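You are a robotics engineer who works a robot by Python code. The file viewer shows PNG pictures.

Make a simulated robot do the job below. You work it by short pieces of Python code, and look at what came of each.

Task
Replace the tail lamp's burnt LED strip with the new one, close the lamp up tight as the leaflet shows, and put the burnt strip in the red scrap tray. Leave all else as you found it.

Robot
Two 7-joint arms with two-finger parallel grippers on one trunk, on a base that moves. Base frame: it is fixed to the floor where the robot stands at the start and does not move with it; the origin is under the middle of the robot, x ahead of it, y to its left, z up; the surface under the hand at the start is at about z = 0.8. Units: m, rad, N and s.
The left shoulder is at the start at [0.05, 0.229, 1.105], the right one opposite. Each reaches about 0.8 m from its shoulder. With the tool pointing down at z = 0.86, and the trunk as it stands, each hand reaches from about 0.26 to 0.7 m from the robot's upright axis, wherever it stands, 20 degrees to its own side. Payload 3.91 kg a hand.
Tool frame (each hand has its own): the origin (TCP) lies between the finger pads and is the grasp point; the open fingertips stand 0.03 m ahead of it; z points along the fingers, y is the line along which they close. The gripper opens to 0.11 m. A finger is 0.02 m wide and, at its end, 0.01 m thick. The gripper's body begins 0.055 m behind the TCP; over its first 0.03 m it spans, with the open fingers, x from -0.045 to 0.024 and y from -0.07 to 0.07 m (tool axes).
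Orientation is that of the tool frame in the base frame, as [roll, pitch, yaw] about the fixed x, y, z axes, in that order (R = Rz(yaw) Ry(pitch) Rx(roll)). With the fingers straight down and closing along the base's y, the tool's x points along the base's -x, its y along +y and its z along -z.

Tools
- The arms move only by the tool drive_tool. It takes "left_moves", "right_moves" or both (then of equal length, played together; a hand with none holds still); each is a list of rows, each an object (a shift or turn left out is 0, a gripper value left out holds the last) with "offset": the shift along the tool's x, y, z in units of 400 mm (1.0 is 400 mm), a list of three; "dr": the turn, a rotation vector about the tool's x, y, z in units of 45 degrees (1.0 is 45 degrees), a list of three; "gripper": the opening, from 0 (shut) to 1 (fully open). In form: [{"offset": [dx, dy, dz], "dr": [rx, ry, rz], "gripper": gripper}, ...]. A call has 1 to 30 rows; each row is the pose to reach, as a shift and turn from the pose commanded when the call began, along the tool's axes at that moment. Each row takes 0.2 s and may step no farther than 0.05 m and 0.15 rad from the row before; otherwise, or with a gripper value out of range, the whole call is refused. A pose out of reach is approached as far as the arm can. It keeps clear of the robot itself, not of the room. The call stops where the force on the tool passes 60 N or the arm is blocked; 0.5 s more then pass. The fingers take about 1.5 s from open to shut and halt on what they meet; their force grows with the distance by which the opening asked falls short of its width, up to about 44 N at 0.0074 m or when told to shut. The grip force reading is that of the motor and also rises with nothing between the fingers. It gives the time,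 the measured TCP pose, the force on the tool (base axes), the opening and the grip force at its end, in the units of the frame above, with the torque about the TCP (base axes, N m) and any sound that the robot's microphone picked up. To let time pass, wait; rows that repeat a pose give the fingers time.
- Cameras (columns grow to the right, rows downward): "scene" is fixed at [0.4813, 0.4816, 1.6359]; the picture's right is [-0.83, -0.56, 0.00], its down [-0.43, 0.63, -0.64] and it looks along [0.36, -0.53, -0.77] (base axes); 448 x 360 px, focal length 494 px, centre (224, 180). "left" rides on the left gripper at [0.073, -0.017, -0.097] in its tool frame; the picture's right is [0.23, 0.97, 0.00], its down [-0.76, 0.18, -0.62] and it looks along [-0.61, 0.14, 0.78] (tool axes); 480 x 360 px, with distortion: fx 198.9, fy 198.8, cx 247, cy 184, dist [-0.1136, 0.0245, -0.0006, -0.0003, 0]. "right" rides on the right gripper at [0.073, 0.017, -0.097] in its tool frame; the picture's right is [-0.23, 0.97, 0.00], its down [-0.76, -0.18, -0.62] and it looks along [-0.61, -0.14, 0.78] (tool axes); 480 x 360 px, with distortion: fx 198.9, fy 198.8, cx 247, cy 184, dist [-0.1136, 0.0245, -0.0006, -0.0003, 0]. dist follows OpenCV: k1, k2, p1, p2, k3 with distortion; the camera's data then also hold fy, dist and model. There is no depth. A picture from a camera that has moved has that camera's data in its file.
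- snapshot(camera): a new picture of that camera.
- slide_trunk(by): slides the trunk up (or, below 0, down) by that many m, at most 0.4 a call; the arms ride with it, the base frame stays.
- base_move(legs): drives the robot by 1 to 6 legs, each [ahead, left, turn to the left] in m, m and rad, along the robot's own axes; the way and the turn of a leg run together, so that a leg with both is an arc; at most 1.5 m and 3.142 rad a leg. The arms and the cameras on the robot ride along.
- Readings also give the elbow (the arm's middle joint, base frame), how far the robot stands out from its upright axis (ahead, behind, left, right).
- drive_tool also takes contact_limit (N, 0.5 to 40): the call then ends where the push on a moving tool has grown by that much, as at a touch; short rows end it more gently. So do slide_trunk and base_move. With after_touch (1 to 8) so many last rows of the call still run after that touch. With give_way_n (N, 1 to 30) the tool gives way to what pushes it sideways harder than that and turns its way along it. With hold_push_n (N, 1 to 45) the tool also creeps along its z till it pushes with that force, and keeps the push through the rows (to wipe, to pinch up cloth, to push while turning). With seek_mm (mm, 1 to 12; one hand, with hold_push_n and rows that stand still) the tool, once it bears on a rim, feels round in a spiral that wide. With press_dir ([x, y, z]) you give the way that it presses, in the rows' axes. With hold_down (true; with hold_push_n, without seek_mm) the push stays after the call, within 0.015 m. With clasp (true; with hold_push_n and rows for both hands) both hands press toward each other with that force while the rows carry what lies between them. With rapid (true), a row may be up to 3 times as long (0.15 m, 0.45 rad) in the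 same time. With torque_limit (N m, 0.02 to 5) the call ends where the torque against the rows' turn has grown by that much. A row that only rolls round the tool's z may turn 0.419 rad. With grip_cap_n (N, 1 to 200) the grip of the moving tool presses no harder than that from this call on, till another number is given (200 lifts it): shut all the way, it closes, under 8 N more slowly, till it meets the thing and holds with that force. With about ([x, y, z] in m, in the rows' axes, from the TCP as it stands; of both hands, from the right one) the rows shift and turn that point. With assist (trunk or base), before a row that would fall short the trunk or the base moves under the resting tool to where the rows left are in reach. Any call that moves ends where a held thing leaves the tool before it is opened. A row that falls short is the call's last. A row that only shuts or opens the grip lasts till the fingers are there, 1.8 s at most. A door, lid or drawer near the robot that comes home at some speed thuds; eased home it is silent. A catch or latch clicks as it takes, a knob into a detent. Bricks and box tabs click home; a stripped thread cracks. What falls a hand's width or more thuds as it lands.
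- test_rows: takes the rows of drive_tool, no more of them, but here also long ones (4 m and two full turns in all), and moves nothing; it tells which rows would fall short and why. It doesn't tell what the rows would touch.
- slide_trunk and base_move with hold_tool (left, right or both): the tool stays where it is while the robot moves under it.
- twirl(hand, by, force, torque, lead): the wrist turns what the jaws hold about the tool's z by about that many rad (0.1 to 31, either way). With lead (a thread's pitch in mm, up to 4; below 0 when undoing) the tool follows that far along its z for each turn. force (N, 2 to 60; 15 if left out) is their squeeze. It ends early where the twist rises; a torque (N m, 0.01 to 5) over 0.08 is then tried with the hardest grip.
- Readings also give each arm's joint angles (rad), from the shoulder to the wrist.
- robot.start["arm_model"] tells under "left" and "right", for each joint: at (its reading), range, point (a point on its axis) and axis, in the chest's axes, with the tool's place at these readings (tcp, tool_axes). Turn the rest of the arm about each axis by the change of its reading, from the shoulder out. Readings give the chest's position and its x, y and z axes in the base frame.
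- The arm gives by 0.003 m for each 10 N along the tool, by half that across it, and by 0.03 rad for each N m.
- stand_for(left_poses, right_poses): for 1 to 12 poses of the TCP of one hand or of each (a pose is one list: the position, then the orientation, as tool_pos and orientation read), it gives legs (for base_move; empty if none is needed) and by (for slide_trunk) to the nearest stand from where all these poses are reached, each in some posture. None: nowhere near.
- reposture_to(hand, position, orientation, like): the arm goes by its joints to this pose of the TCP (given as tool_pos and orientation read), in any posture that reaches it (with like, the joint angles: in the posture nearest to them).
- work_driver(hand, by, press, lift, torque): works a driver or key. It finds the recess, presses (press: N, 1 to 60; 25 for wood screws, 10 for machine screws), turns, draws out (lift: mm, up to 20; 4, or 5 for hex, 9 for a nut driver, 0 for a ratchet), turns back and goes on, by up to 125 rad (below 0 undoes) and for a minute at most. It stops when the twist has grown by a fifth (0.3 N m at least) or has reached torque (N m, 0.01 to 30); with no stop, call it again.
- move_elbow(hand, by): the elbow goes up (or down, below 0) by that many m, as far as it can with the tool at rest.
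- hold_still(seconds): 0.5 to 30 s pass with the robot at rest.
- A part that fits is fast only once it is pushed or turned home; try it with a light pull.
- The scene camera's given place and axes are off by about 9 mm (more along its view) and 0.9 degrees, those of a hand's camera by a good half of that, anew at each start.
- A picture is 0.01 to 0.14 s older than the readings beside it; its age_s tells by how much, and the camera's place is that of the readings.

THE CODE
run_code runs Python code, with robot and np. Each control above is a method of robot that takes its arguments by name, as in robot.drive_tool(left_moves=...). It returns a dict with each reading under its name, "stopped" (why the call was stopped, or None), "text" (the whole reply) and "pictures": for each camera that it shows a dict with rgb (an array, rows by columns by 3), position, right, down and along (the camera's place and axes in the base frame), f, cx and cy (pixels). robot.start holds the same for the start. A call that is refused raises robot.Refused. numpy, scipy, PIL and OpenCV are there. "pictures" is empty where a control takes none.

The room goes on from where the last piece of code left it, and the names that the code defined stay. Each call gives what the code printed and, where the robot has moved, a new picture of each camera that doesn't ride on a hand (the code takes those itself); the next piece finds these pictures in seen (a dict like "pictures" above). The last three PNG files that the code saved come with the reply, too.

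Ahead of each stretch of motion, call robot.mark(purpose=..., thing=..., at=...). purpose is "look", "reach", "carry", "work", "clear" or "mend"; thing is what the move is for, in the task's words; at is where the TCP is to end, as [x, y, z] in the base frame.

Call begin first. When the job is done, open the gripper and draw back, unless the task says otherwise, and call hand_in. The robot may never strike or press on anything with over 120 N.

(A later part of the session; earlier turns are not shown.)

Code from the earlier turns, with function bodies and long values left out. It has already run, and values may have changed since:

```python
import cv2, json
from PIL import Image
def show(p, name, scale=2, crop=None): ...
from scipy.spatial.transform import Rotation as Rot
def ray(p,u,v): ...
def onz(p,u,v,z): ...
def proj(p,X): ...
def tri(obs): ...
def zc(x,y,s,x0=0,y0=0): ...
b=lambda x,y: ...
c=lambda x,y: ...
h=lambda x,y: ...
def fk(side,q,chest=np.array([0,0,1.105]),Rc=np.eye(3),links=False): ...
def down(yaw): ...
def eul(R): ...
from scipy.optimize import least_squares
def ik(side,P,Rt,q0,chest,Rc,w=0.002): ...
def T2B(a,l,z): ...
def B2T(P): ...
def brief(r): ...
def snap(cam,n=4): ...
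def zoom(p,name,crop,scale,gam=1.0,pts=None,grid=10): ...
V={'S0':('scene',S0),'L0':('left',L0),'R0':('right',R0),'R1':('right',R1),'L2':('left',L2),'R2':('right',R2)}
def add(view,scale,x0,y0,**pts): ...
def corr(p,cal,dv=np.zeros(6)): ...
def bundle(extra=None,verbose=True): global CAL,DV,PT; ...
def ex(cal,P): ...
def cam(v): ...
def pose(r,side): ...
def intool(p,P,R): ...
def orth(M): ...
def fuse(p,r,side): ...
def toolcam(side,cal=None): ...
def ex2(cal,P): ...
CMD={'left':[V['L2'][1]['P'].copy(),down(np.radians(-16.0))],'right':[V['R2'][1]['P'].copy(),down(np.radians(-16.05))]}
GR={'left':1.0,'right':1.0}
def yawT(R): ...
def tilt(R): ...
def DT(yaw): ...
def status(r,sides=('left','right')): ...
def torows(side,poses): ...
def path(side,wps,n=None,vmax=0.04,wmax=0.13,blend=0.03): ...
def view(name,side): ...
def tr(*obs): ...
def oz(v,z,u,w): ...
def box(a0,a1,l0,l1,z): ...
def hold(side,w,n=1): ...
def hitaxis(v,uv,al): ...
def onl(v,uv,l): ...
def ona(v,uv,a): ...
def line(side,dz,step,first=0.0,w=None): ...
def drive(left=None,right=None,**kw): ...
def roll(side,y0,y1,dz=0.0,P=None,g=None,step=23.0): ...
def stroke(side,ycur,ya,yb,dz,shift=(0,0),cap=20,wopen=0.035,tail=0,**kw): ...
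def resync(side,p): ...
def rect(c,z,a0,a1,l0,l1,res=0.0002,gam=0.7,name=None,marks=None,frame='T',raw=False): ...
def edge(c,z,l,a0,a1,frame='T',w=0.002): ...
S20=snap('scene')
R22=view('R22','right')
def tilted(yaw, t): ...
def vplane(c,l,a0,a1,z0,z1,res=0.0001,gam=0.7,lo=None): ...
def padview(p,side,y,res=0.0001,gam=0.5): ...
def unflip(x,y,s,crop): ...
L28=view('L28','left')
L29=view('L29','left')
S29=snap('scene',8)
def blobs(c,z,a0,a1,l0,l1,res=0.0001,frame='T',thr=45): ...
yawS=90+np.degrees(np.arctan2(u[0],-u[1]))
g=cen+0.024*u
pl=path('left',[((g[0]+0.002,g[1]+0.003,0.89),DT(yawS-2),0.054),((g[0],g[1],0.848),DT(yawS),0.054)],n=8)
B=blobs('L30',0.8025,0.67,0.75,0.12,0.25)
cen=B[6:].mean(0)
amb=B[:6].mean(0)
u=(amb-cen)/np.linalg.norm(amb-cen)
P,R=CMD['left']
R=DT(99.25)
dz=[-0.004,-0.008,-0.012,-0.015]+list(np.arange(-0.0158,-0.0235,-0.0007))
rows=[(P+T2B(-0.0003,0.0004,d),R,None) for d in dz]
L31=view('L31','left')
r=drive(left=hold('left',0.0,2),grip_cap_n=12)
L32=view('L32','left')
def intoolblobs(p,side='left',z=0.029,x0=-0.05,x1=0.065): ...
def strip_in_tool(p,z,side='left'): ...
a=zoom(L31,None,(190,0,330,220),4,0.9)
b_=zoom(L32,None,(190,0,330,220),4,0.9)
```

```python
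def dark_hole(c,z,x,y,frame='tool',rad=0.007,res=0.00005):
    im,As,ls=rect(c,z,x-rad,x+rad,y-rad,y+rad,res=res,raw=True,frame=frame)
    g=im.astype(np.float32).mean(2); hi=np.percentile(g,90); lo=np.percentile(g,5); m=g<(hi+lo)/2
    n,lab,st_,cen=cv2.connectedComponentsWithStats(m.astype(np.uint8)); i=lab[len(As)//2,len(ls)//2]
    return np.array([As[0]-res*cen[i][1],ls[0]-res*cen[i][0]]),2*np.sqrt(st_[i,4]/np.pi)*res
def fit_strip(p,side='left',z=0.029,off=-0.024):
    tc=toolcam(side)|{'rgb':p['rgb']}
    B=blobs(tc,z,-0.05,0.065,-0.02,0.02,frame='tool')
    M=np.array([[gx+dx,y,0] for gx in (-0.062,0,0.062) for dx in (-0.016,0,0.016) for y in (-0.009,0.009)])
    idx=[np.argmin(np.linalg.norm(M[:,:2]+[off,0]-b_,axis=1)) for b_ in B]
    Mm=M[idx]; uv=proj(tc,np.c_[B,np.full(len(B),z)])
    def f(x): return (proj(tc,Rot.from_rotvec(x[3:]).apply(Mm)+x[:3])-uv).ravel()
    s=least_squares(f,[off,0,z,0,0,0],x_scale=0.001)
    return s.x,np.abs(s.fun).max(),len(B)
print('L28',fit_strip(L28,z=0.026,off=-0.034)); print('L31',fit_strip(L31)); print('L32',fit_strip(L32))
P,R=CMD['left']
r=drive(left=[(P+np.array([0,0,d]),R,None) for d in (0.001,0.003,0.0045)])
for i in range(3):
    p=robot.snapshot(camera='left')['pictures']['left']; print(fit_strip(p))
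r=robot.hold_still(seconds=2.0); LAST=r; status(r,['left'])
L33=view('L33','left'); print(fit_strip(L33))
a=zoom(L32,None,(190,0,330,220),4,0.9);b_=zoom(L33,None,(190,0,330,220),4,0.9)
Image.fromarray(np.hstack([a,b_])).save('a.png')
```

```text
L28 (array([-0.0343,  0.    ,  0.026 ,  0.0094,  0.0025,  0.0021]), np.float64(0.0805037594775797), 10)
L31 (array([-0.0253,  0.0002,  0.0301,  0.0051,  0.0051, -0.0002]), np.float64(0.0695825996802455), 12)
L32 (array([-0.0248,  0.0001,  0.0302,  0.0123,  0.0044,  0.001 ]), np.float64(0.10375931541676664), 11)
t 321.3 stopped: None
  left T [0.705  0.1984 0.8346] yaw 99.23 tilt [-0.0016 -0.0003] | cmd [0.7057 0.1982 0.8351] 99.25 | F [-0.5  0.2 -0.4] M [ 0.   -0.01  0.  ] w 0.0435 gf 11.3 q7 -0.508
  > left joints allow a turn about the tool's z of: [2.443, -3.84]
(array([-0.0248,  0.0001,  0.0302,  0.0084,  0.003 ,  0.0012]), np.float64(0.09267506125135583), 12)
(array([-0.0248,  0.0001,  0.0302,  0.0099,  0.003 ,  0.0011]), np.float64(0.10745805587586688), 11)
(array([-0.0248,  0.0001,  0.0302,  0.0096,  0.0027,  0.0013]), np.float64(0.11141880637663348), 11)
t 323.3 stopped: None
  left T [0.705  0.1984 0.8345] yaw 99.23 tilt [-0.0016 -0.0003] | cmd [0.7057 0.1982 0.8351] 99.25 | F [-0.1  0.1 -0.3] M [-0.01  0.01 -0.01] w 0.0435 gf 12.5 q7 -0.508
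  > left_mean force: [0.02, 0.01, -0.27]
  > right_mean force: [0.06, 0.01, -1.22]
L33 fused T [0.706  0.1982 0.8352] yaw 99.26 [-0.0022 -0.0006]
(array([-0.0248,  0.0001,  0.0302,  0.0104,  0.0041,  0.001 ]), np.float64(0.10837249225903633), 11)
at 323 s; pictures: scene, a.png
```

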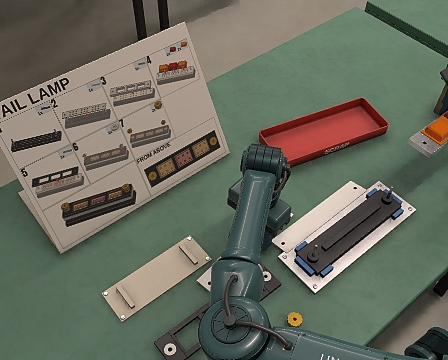

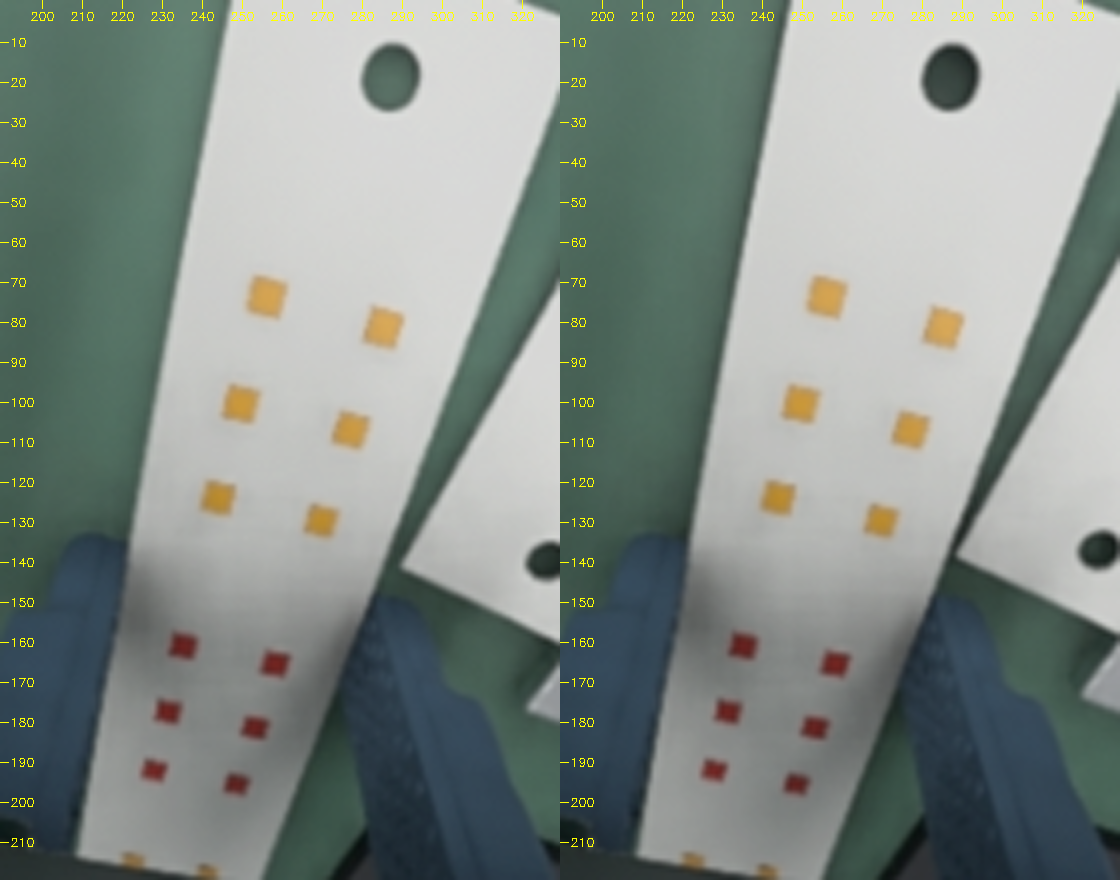

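```python
robot.mark(purpose='carry',thing='new LED strip',at=list(T2B(0.598,0.019,0.863)))
pl=path('left',[((0.705,0.19,0.85),DT(98),None),((0.70,0.09,0.865),DT(92),None),((0.675,0.03,0.902),DT(90),None),((0.636,0.019,0.908),DT(90),None)],vmax=0.016,blend=0.02)
print(len(pl))
r=drive(left=pl)
L34=view('L34','left'); print(fit_strip(L34))
zoom(L34,'a.png',(170,0,430,230),5,0.7,grid=20)
a=rect('L34',0.8215,0.54,0.63,-0.09,0.13,gam=0.6); b_=rect('L34',0.8315,0.54,0.63,-0.09,0.13,gam=0.6)
Image.fromarray(np.vstack([a,b_])).save('b.png')
```

```text
21
t 327.8 stopped: None
  left T [0.6367 0.0195 0.9073] yaw 90.23 tilt [ 0.0006 -0.002 ] | cmd [0.636 0.019 0.908] 90.00 | F [-0.4  0.2 -0.9] M [-0.01  0.01  0.  ] w 0.0435 gf 12.1 q7 -0.241
  > left joints allow a turn about the tool's z of: [2.618, -3.316]
L34 fused T [0.6369 0.0191 0.9072] yaw 90.19 [ 0.0003 -0.002 ]
(array([-0.0248,  0.0001,  0.0302,  0.0068,  0.0034,  0.0008]), np.float64(0.13418058828307267), 12)
at 328 s; pictures: scene, a.png, b.png
```

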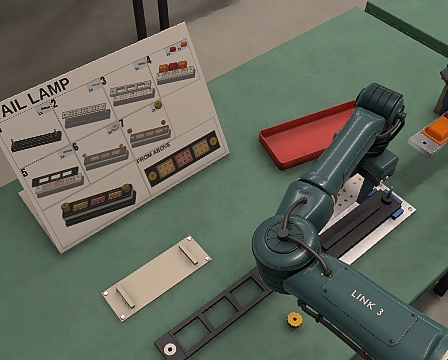

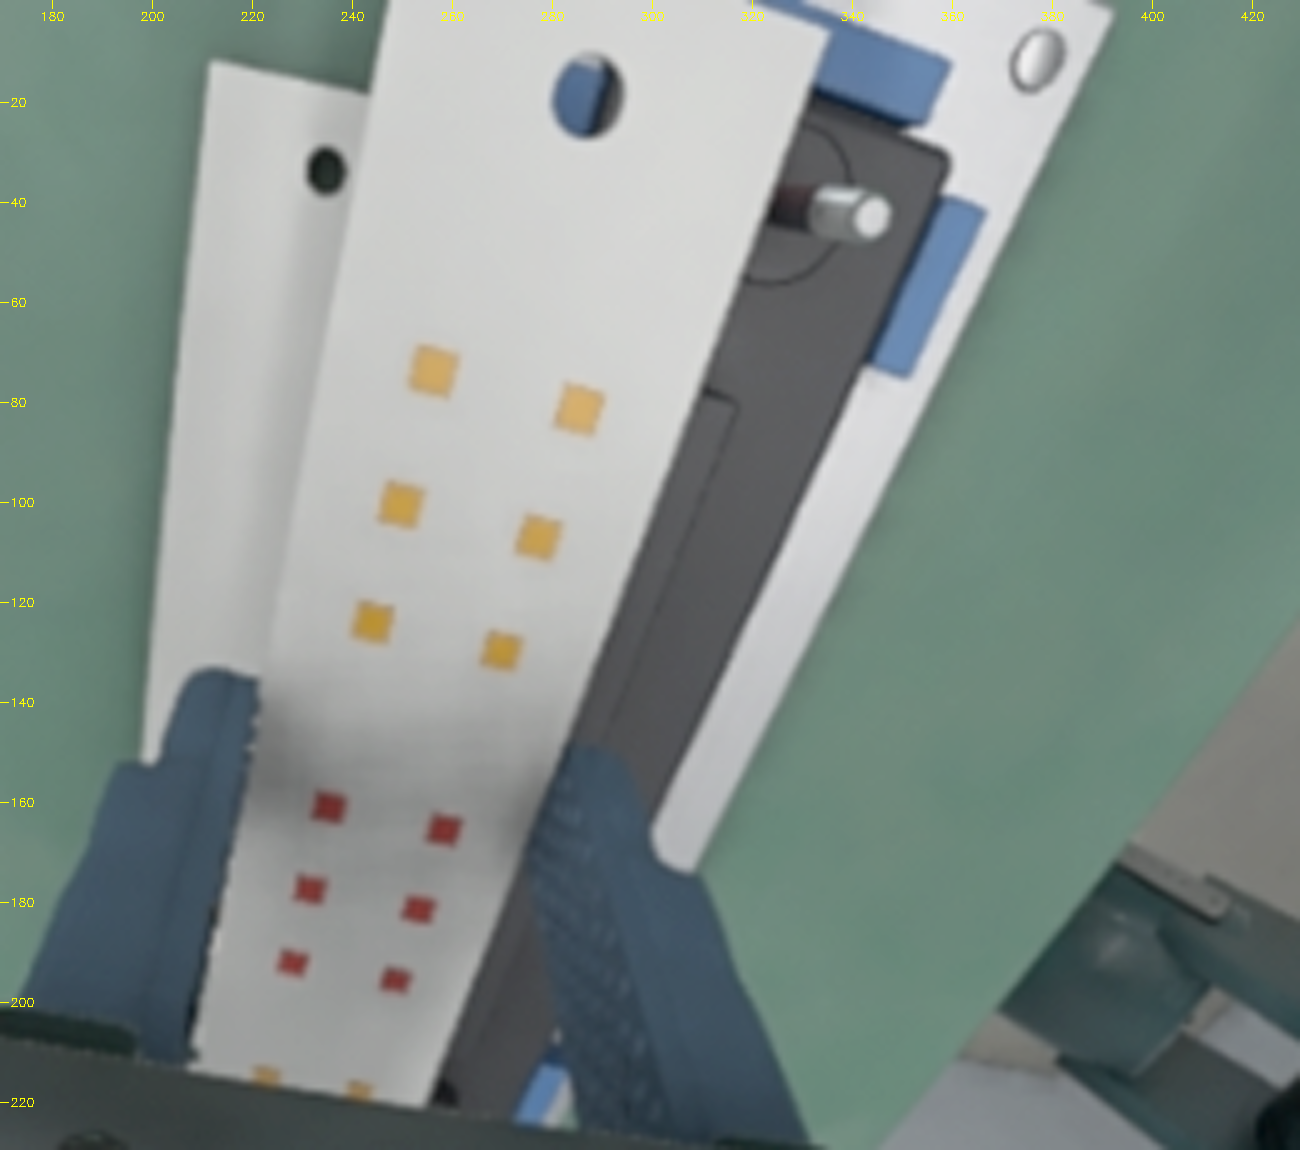

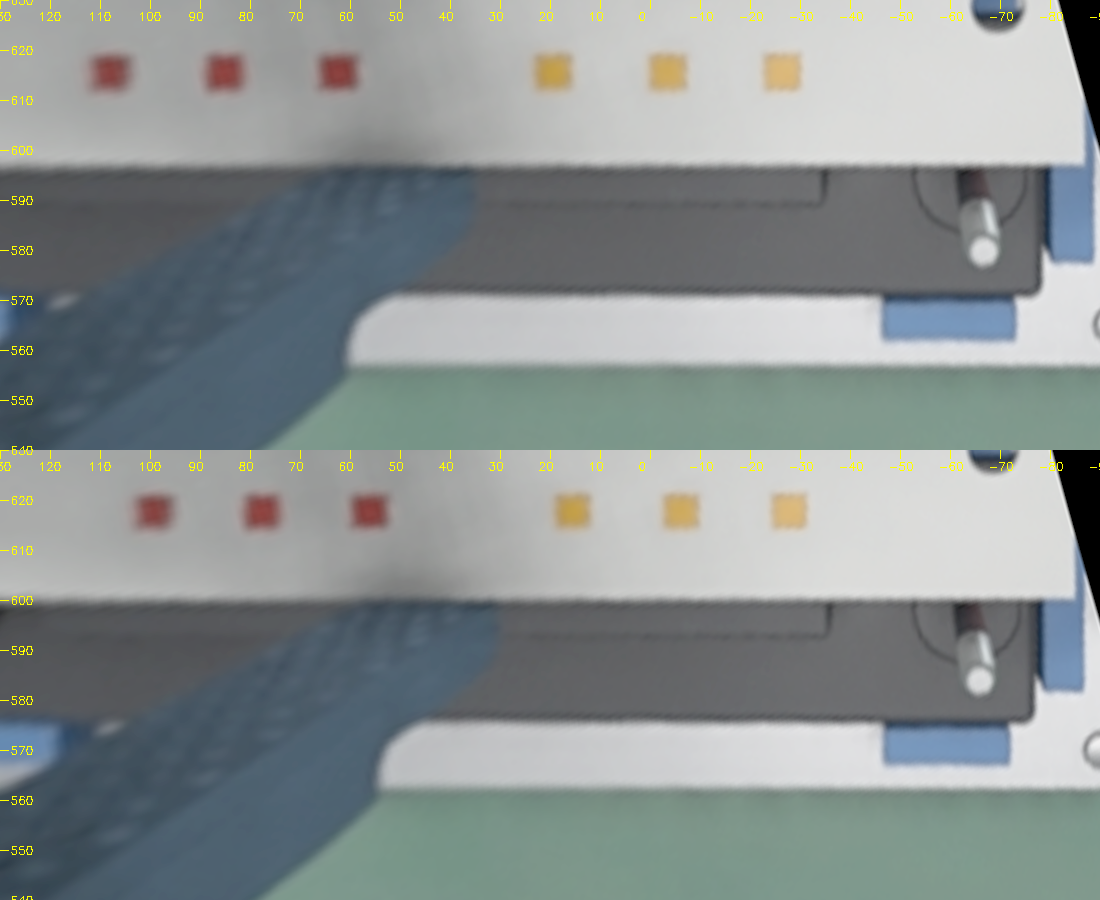

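```python
print('tip',oz('L34',0.866,*zc(872,216,5,170,0)))
ls_=np.arange(-0.04,0.041,0.01)
eb=[edge('L34',0.8215,l,0.566,0.577) for l in ls_]; print('base edge',np.polyfit(ls_,eb,1))
ep=[edge('L34',0.8045,l,0.543,0.555) for l in np.arange(-0.08,0.061,0.01)]; print('plate edge',np.polyfit(np.arange(-0.08,0.061,0.01),ep,1))
ls2=np.r_[np.arange(-0.07,0.0,0.01),0.05,0.06,0.07]
es=[edge('L34',0.877,l,0.609,0.620) for l in ls2]; print('strip edge',np.polyfit(ls2,es,1),np.round(es,4))
x,_,_=fit_strip(L34); Rs=Rot.from_rotvec(x[3:])
HOLES=np.array([Rs.apply([s*0.108,0,0])+x[:3] for s in (1,-1)])
print('holes tool',HOLES, dark_hole(toolcam('left')|{'rgb':L33['rgb']},0.030,0.083,0))
print('holes T',[B2T(L34['P']+L34['R']@h_) for h_ in HOLES])
# left stud and base edge in the earlier picture
print('L29 boss/tip',oz('L29',0.866,*zc(1072,512,5,170,0)),oz('L29',0.8315,*zc(990,469,5,170,0)))
l3=np.arange(0.085,0.125,0.01); print('L29 base edge',[round(edge('L29',0.8215,l,0.565,0.577),4) for l in l3],'plate',[round(edge('L29',0.8045,l,0.543,0.555),4) for l in l3])
print('scene tips',oz('S27',0.866,*zc(490,765,8,255,150)),oz('S27',0.866,*zc(1096,299,8,255,150)))
print('scene plate',[oz('S27',0.8045,*zc(*q,8,255,150)) for q in [(483,1148),(1292,478),(992,245),(180,852)]])
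```

```text
tip [ 0.5983 -0.0632  0.866 ]
base edge [0.0024 0.5708]
plate edge [0.002  0.5481]
strip edge [-0.0011  0.6148] [0.6149 0.6148 0.6149 0.6148 0.6149 0.6148 0.6148 0.6148 0.6147 0.6147
 0.6147]
holes tool [[ 0.0832  0.0002  0.0299]
 [-0.1328  0.      0.0306]] (array([0.0832, 0.0001]), np.float64(0.007459687279145841))
holes T [array([ 0.6369, -0.0641,  0.8775]), array([0.6364, 0.1519, 0.8763])]
L29 boss/tip [0.6012 0.1513 0.866 ] [0.5984 0.1521 0.8315]
L29 base edge [0.5711, 0.5711, 0.5712, 0.5712] plate [0.5474, 0.5474, 0.5474, 0.5475]
scene tips [0.5972 0.1536 0.866 ] [ 0.5979 -0.0611  0.866 ]
scene plate [array([0.5479, 0.1931, 0.8045]), array([ 0.5494, -0.1061,  0.8045]), array([ 0.6486, -0.1065,  0.8045]), array([0.6476, 0.194 , 0.8045])]
at 328 s; pictures: none, as the robot has not moved
```

```python
p0=B2T(CMD['left'][0])
r=drive(left=path('left',[((p0[0]-0.0386,p0[1]+0.0009,p0[2]-0.0045),DT(89.85),None)],vmax=0.012))
L35=view('L35','left'); print(fit_strip(L35))
def holecheck(v):
    p=V[v][1]; tc=toolcam('left')|{'rgb':p['rgb']}
    im=rect(tc,0.030,0.073,0.093,-0.01,0.01,res=0.00003,frame='tool',gam=0.8,marks=[(0.0832,0.0001)]); return im
Image.fromarray(holecheck('L35')).save('a.png')
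rect('L35',0.8215,0.54,0.66,-0.09,0.13,gam=0.6,name='b.png')
zoom(L35,'c.png',(265,0,310,40),20,0.8,grid=10)
print('holes T',[B2T(L35['P']+L35['R']@h_) for h_ in HOLES])
```

```text
t 329.5 stopped: None
  left T [0.5979 0.0195 0.9037] yaw 90.23 tilt [ 0.0006 -0.002 ] | cmd [0.5974 0.0199 0.9035] 89.85 | F [-0.6  0.6 -1.2] M [-0.03  0.01  0.01] w 0.0435 gf 11.6 q7 -0.115
  > left joints allow a turn about the tool's z of: [2.793, -3.142]
L35 fused T [0.5985 0.0195 0.904 ] yaw 90.19 [ 0.0001 -0.0024]
(array([-0.0248,  0.0001,  0.0302,  0.0037,  0.0025,  0.001 ]), np.float64(0.13750900215026718), 12)
holes T [array([ 0.5986, -0.0637,  0.8744]), array([0.5981, 0.1523, 0.8731])]
at 329 s; pictures: scene, a.png, b.png, c.png
```

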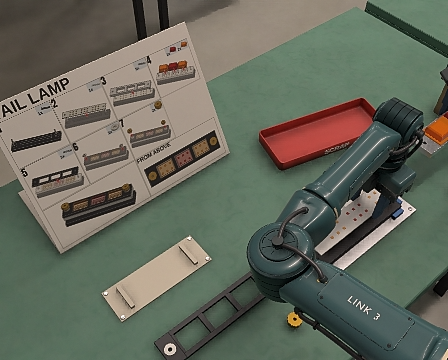

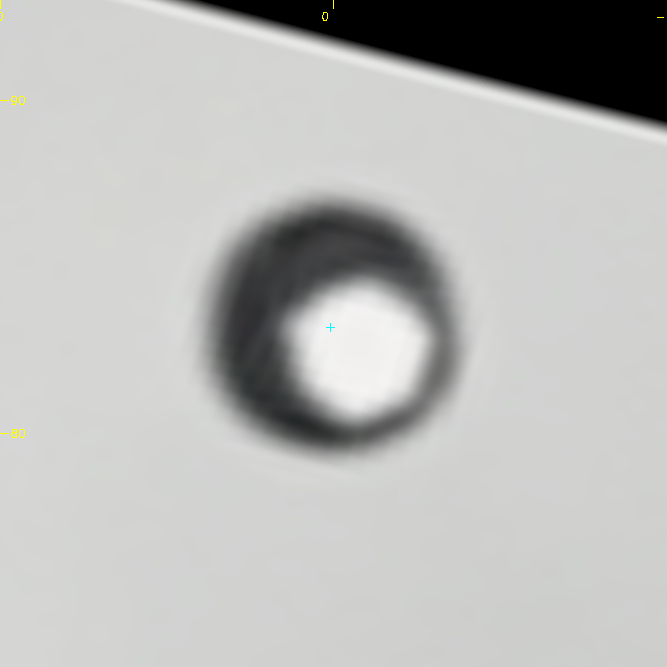

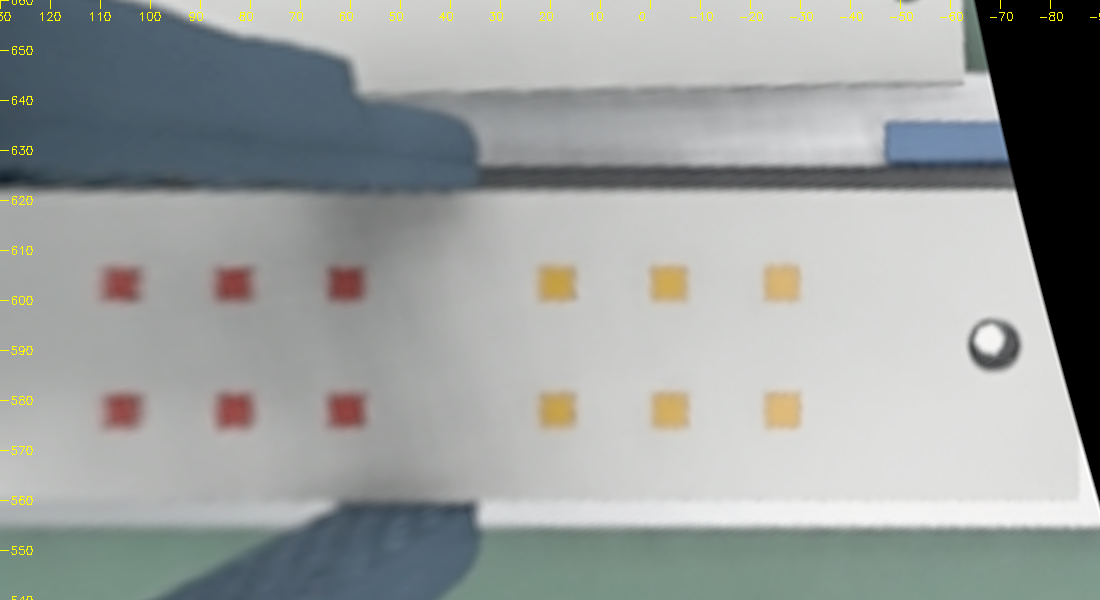

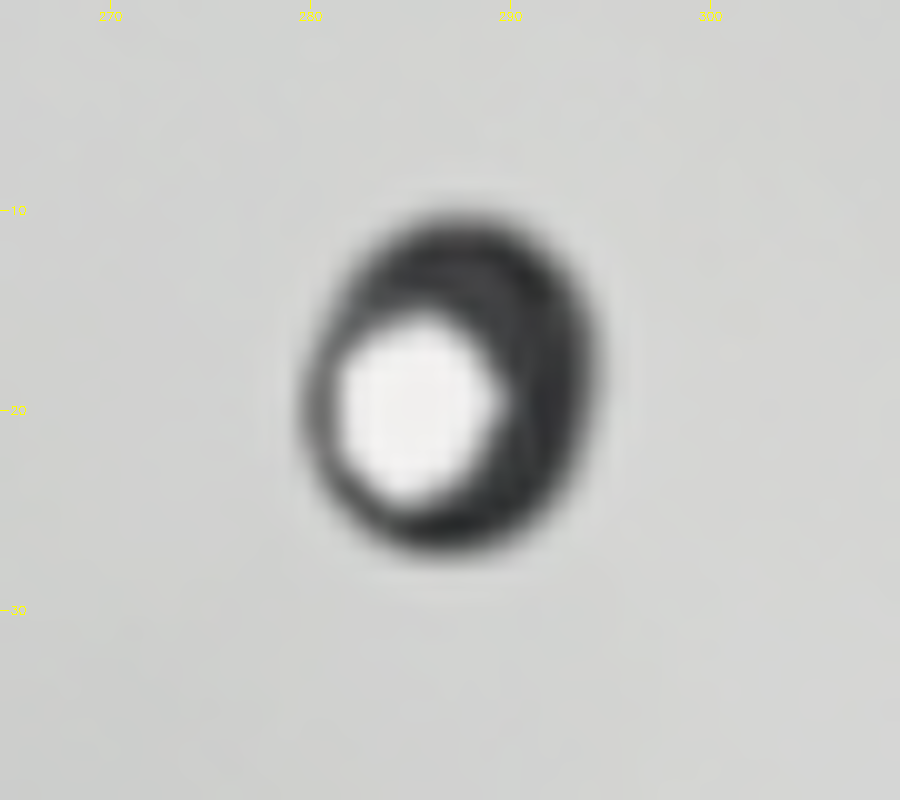

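```python
ls_=np.arange(-0.04,0.031,0.005)
eb=[edge('L35',0.8215,l,0.6245,0.631) for l in ls_]; print('base far edge',np.polyfit(ls_,eb,1),np.round(eb,4))
es=[edge('L35',0.8215,l,0.618,0.6245) for l in ls_]; print('strip far edge',np.polyfit(ls_,es,1))
```

```text
base far edge [0.0004 0.627 ] [0.627  0.627  0.627  0.627  0.627  0.627  0.6269 0.627  0.627  0.627
 0.6271 0.6271 0.627  0.627  0.627 ]
strip far edge [-0.0026  0.622 ]
at 329 s; pictures: none, as the robot has not moved
```

```python
r=drive(left=line('left',-0.011,0.0015),contact_limit=2.0)
L36=view('L36','left'); print(fit_strip(L36))
Image.fromarray(holecheck('L36')).save('a.png')
x,_,_=fit_strip(L36)
if r['stopped'] is None and abs(x[4]-0.003)<0.006 and abs(x[2]-0.0302)<0.0004:
    r=drive(left=line('left',-0.032,0.0012,first=-0.004)[:1]+[(CMD['left'][0]+np.array([0,0,d]),CMD['left'][1],None) for d in [-0.008,-0.012,-0.016,-0.02,-0.023,-0.025]+list(np.arange(-0.026,-0.034,-0.0008))],contact_limit=2.0)
    L37=view('L37','left'); print(fit_strip(L37))
    zoom(L37,'b.png',(170,0,430,230),5,0.7,grid=20)
```

```text
t 331.3 stopped: None
  left T [0.5978 0.0195 0.8925] yaw 90.23 tilt [-0.0006 -0.002 ] | cmd [0.5974 0.0199 0.8925] 89.85 | F [-0.3  0.5 -0.2] M [-0.04 -0.01  0.  ] w 0.0435 gf 12.1 q7 -0.119
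  > left joints allow a turn about the tool's z of: [2.793, -3.142]
L36 fused T [0.5979 0.0196 0.893 ] yaw 90.20 [ 0.0002 -0.0013]
(array([-0.0248,  0.0001,  0.0301,  0.0039,  0.0028,  0.0011]), np.float64(0.1294609166291707), 12)
t 334.9 stopped: stopped in row 15 (left hand): the force on the tool changed by as much as was asked; the commanded pose now lies on the row's line, as far along as the tool got
  left T [0.5984 0.0204 0.8616] yaw 90.23 tilt [0.0006 0.    ] | cmd [0.5984 0.0204 0.8616] 89.85 | F [ 0.1  0.2 -0.3] M [-0.01  0.03  0.03] w 0.0435 gf 12.0 q7 -0.131
  > left joints allow a turn about the tool's z of: [2.793, -3.316]
  > stopped in row 15 (left hand): the force on the tool changed by as much as was asked; the commanded pose now lies on the row's line, as far along as the tool got
L37 fused T [0.5985 0.02   0.8623] yaw 90.16 [ 0.0001 -0.0002]
(array([-0.0248,  0.0001,  0.0301,  0.0053,  0.0025,  0.0005]), np.float64(0.12855894885788643), 11)
at 335 s; pictures: scene, a.png, b.png
```

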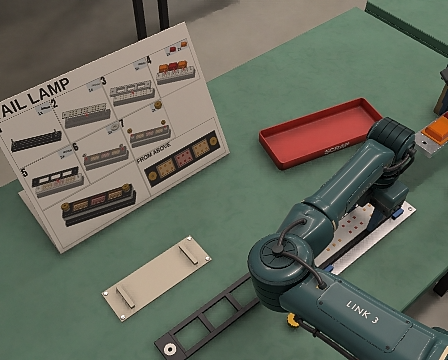

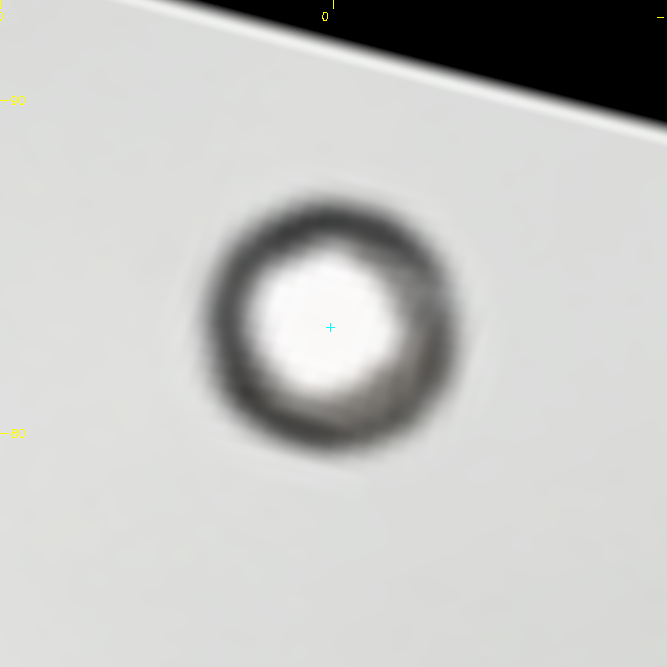

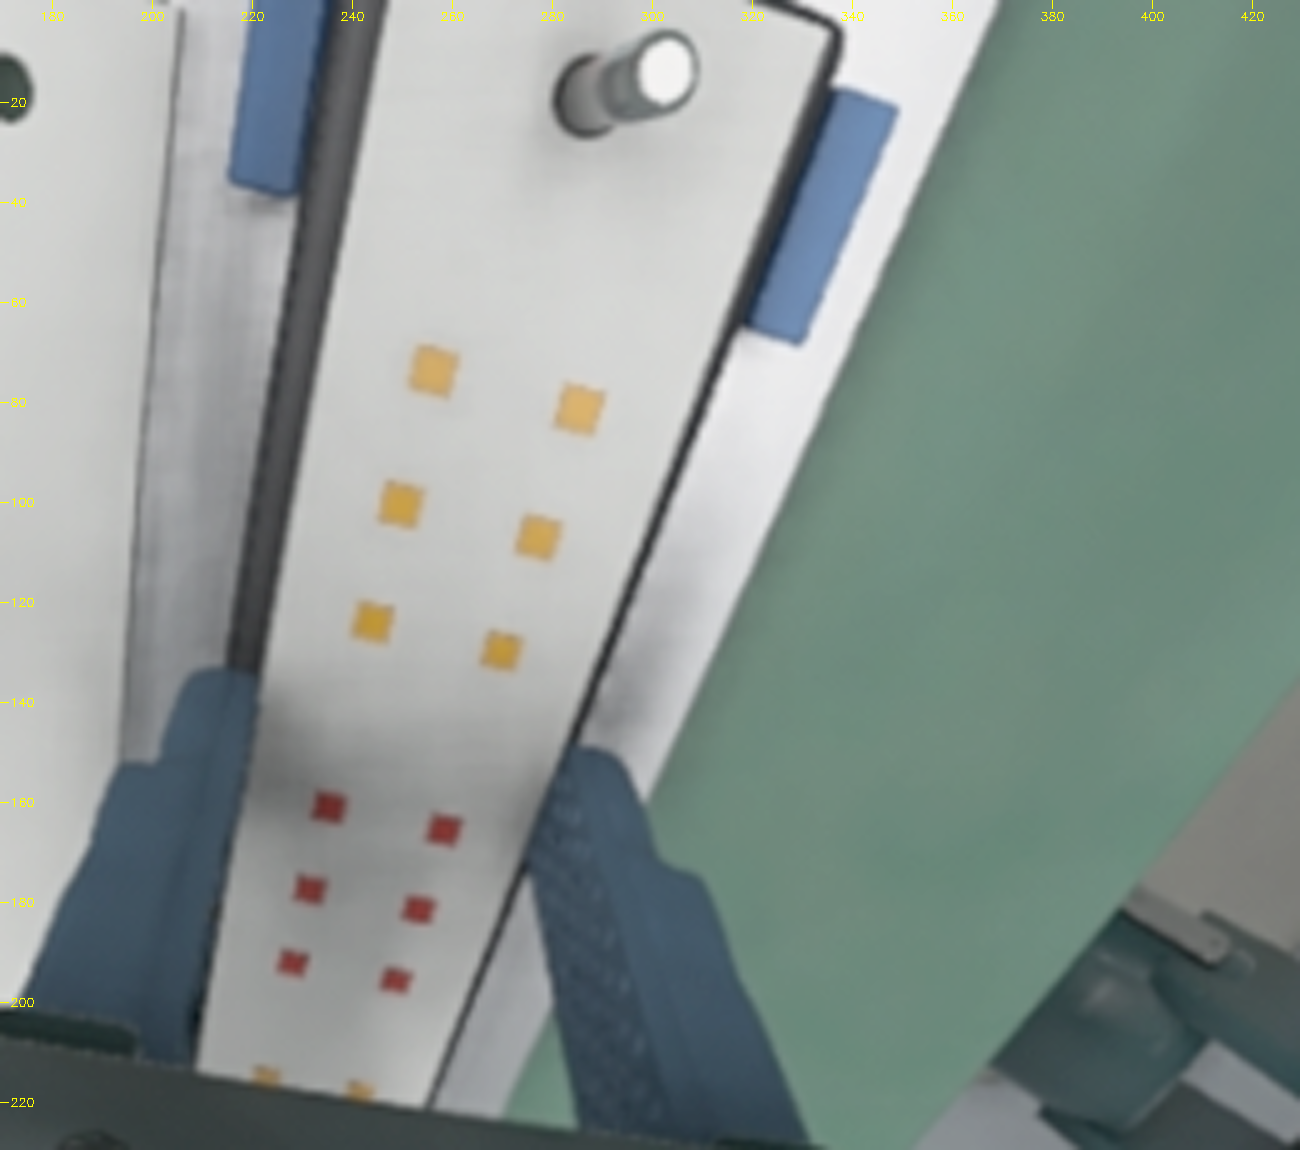

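```python
robot.mark(purpose='clear',thing='new LED strip',at=list(T2B(0.63,0.322,0.915)))
pl=hold('left',0.058,1); GR['left']=0.058/0.11
p0=B2T(CMD['left'][0])
pl+=path('left',[((p0[0],p0[1],0.915),None,0.06),((0.605,0.12,0.935),None,0.066),((0.63,0.322,0.915),DT(89.9),0.07)],n=15,blend=0.02)
r=drive(left=pl)
L38=view('L38','left'); S38=snap('scene',8); V['S38']=('scene',S38)
robot.mark(purpose='carry',thing='reflector with lenses',at=list(T2B(0.598,0.044,0.865)))
pr=path('right',[((0.598,0.01,0.94),None,None),((0.598,0.044,0.925),None,None),((0.598,0.044,0.905),None,None)],n=16,blend=0.015)
r=drive(right=pr)
R39=view('R39','right'); S39=snap('scene',8); V['S39']=('scene',S39)
a=zoom(S38,None,(280,170,420,290),6,0.7);b_=zoom(S39,None,(280,170,420,290),6,0.7)
Image.fromarray(np.hstack([a,b_])).save('a.png')
a=rect('R23',0.812,0.55,0.67,-0.11,0.16,res=0.00025);b_=rect('R39',0.812,0.55,0.67,-0.11,0.16,res=0.00025)
Image.fromarray(np.vstack([a,b_])).save('b.png')
rect('L38',0.8065,0.59,0.67,0.215,0.485,name='c.png')
```

```text
t 339.0 stopped: None
  left T [0.63   0.3226 0.9142] yaw 90.12 tilt [-0.0026 -0.004 ] | cmd [0.63  0.322 0.915] 89.90 | F [ 0.5  0.7 -0.1] M [-0.    0.01  0.01] w 0.0713 gf 0.1 q7 -0.73
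  > left joints allow a turn about the tool's z of: [2.269, -3.665]
L38 fused T [0.63   0.3227 0.9151] yaw 90.08 [-0.0026 -0.0042]
t 342.6 stopped: None
  right T [0.5998 0.0444 0.9053] yaw -90.20 tilt [-0.0006 -0.002 ] | cmd [0.598 0.044 0.905] -89.85 | F [-0.9  0.3 -1.5] M [-0.06 -0.03  0.  ] w 0.0509 gf 42.9 q7 -0.129
  > right joints allow a turn about the tool's z of: [3.142, -2.793]
R39 fused T [0.5994 0.0442 0.9052] yaw -90.20 [-0.0003 -0.0033]
at 343 s; pictures: scene, a.png, b.png, c.png
```

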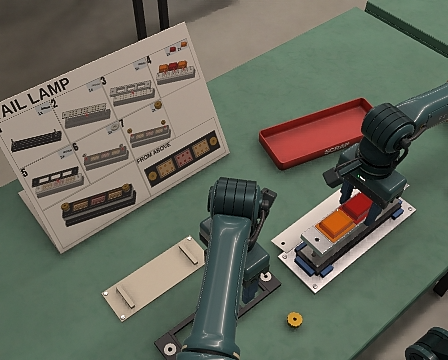

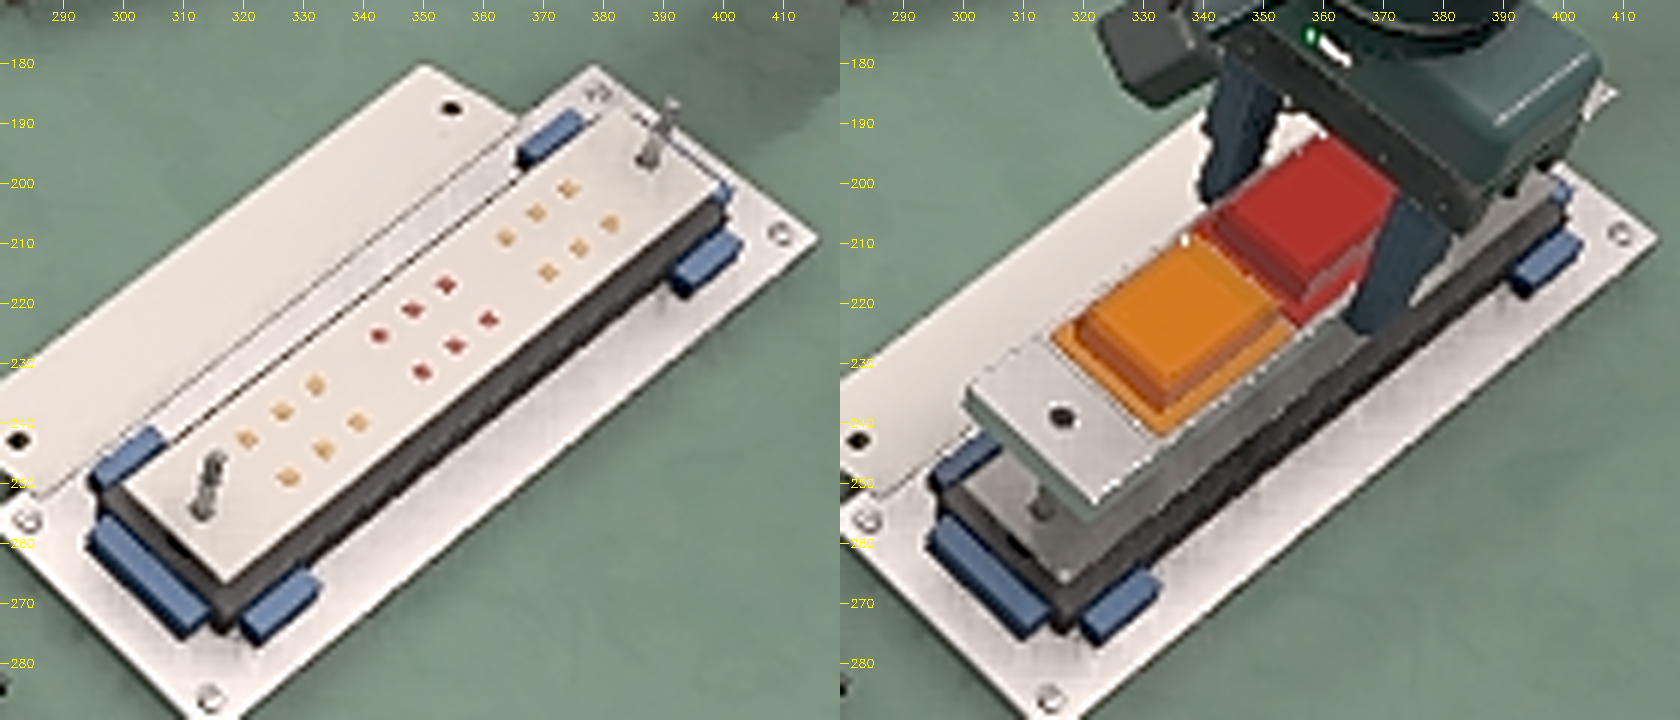

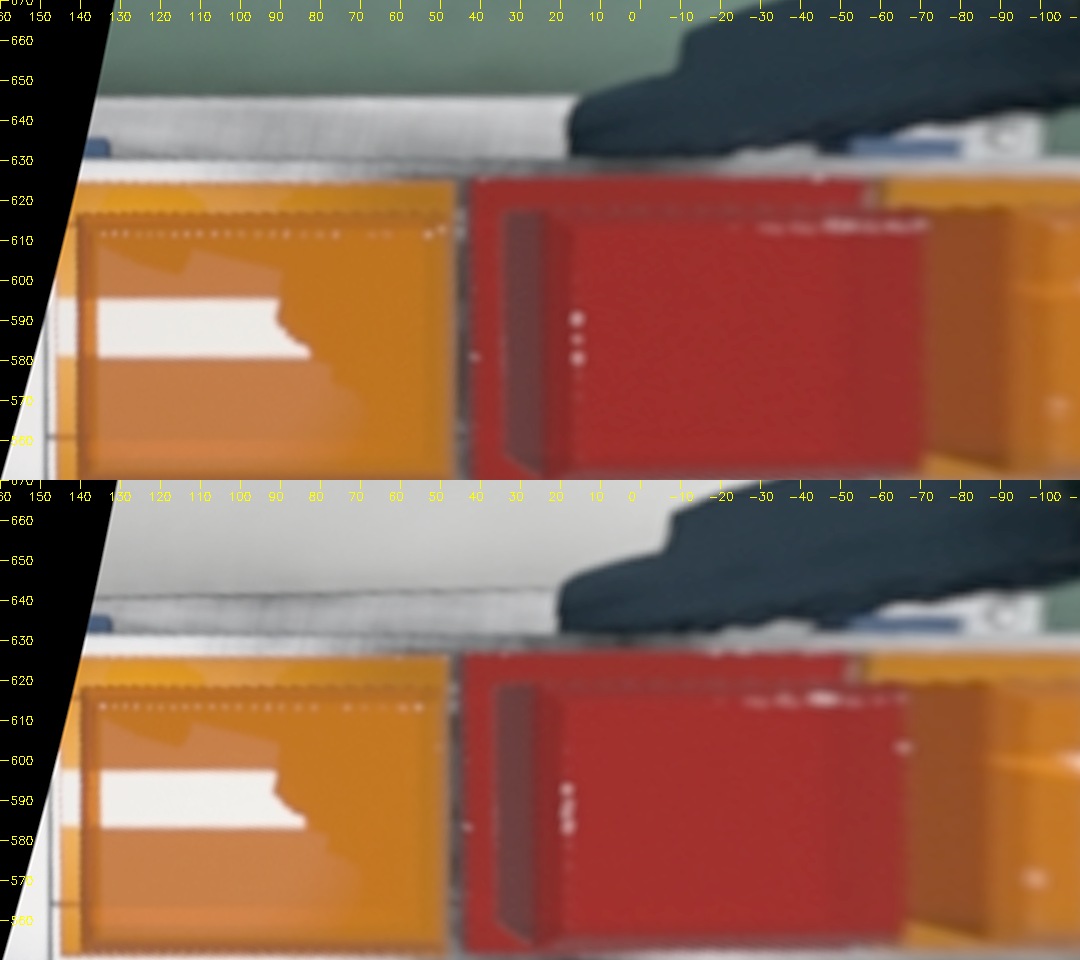

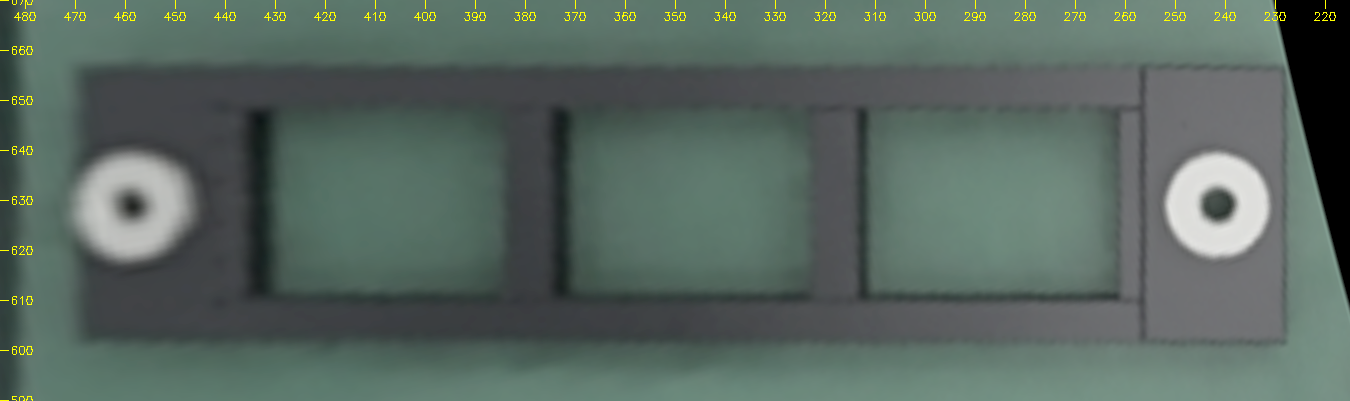

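```python
P,R=CMD['right']
r=drive(right=[(P+T2B(-0.001,0,-0.002),R,None),(P+T2B(-0.0015,0,-0.005),R,None)])
R40=view('R40','right')
if abs(B2T(R40['P'])[0]-0.598)<0.0009 and abs(B2T(R40['P'])[1]-0.0442)<0.001:
    P,R=CMD['right']
    dz=list(np.arange(-0.0015,-0.0106,-0.0015))+[-0.014,-0.018,-0.022,-0.026,-0.030,-0.032]+list(np.arange(-0.033,-0.040,-0.0008))
    r=drive(right=[(P+np.array([0,0,d]),R,None) for d in dz],contact_limit=3.0)
    R41=view('R41','right')
    a=zoom(R22,None,(130,0,330,230),4,0.7,grid=20);b_=zoom(R41,None,(130,0,330,230),4,0.7,grid=20)
    Image.fromarray(np.hstack([a,b_])).save('a.png')
    S41=snap('scene',8)
    a=zoom(S20,None,(280,190,400,290),7,0.7);b_=zoom(S41,None,(280,190,400,290),7,0.7)
    Image.fromarray(np.hstack([a,b_])).save('b.png')
```

```text
t 343.3 stopped: None
  right T [0.5972 0.0439 0.901 ] yaw -90.20 tilt [ 0.0006 -0.002 ] | cmd [0.5965 0.044  0.9   ] -89.85 | F [-0.3 -0.3 -2.3] M [ 0.   -0.01 -0.01] w 0.0509 gf 42.7 q7 -0.126
  > right joints allow a turn about the tool's z of: [3.142, -2.793]
R40 fused T [0.5981 0.0444 0.9007] yaw -90.18 [-0.0005 -0.0021]
t 347.7 stopped: stopped in row 19 (right hand): the force on the tool changed by as much as was asked; the commanded pose now lies on the row's line, as far along as the tool got
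  right T [0.5974 0.0434 0.8644] yaw -90.20 tilt [ 0.0006 -0.001 ] | cmd [0.5974 0.0434 0.8644] -89.85 | F [-0.3 -0.3 -0.3] M [-0.02 -0.02  0.04] w 0.0509 gf 43.0 q7 -0.134
  > right joints allow a turn about the tool's z of: [3.316, -2.793]
  > stopped in row 19 (right hand): the force on the tool changed by as much as was asked; the commanded pose now lies on the row's line, as far along as the tool got
R41 fused T [0.5979 0.0443 0.8644] yaw -90.19 [ 0.0003 -0.001 ]
at 348 s; pictures: scene, a.png, b.png
```

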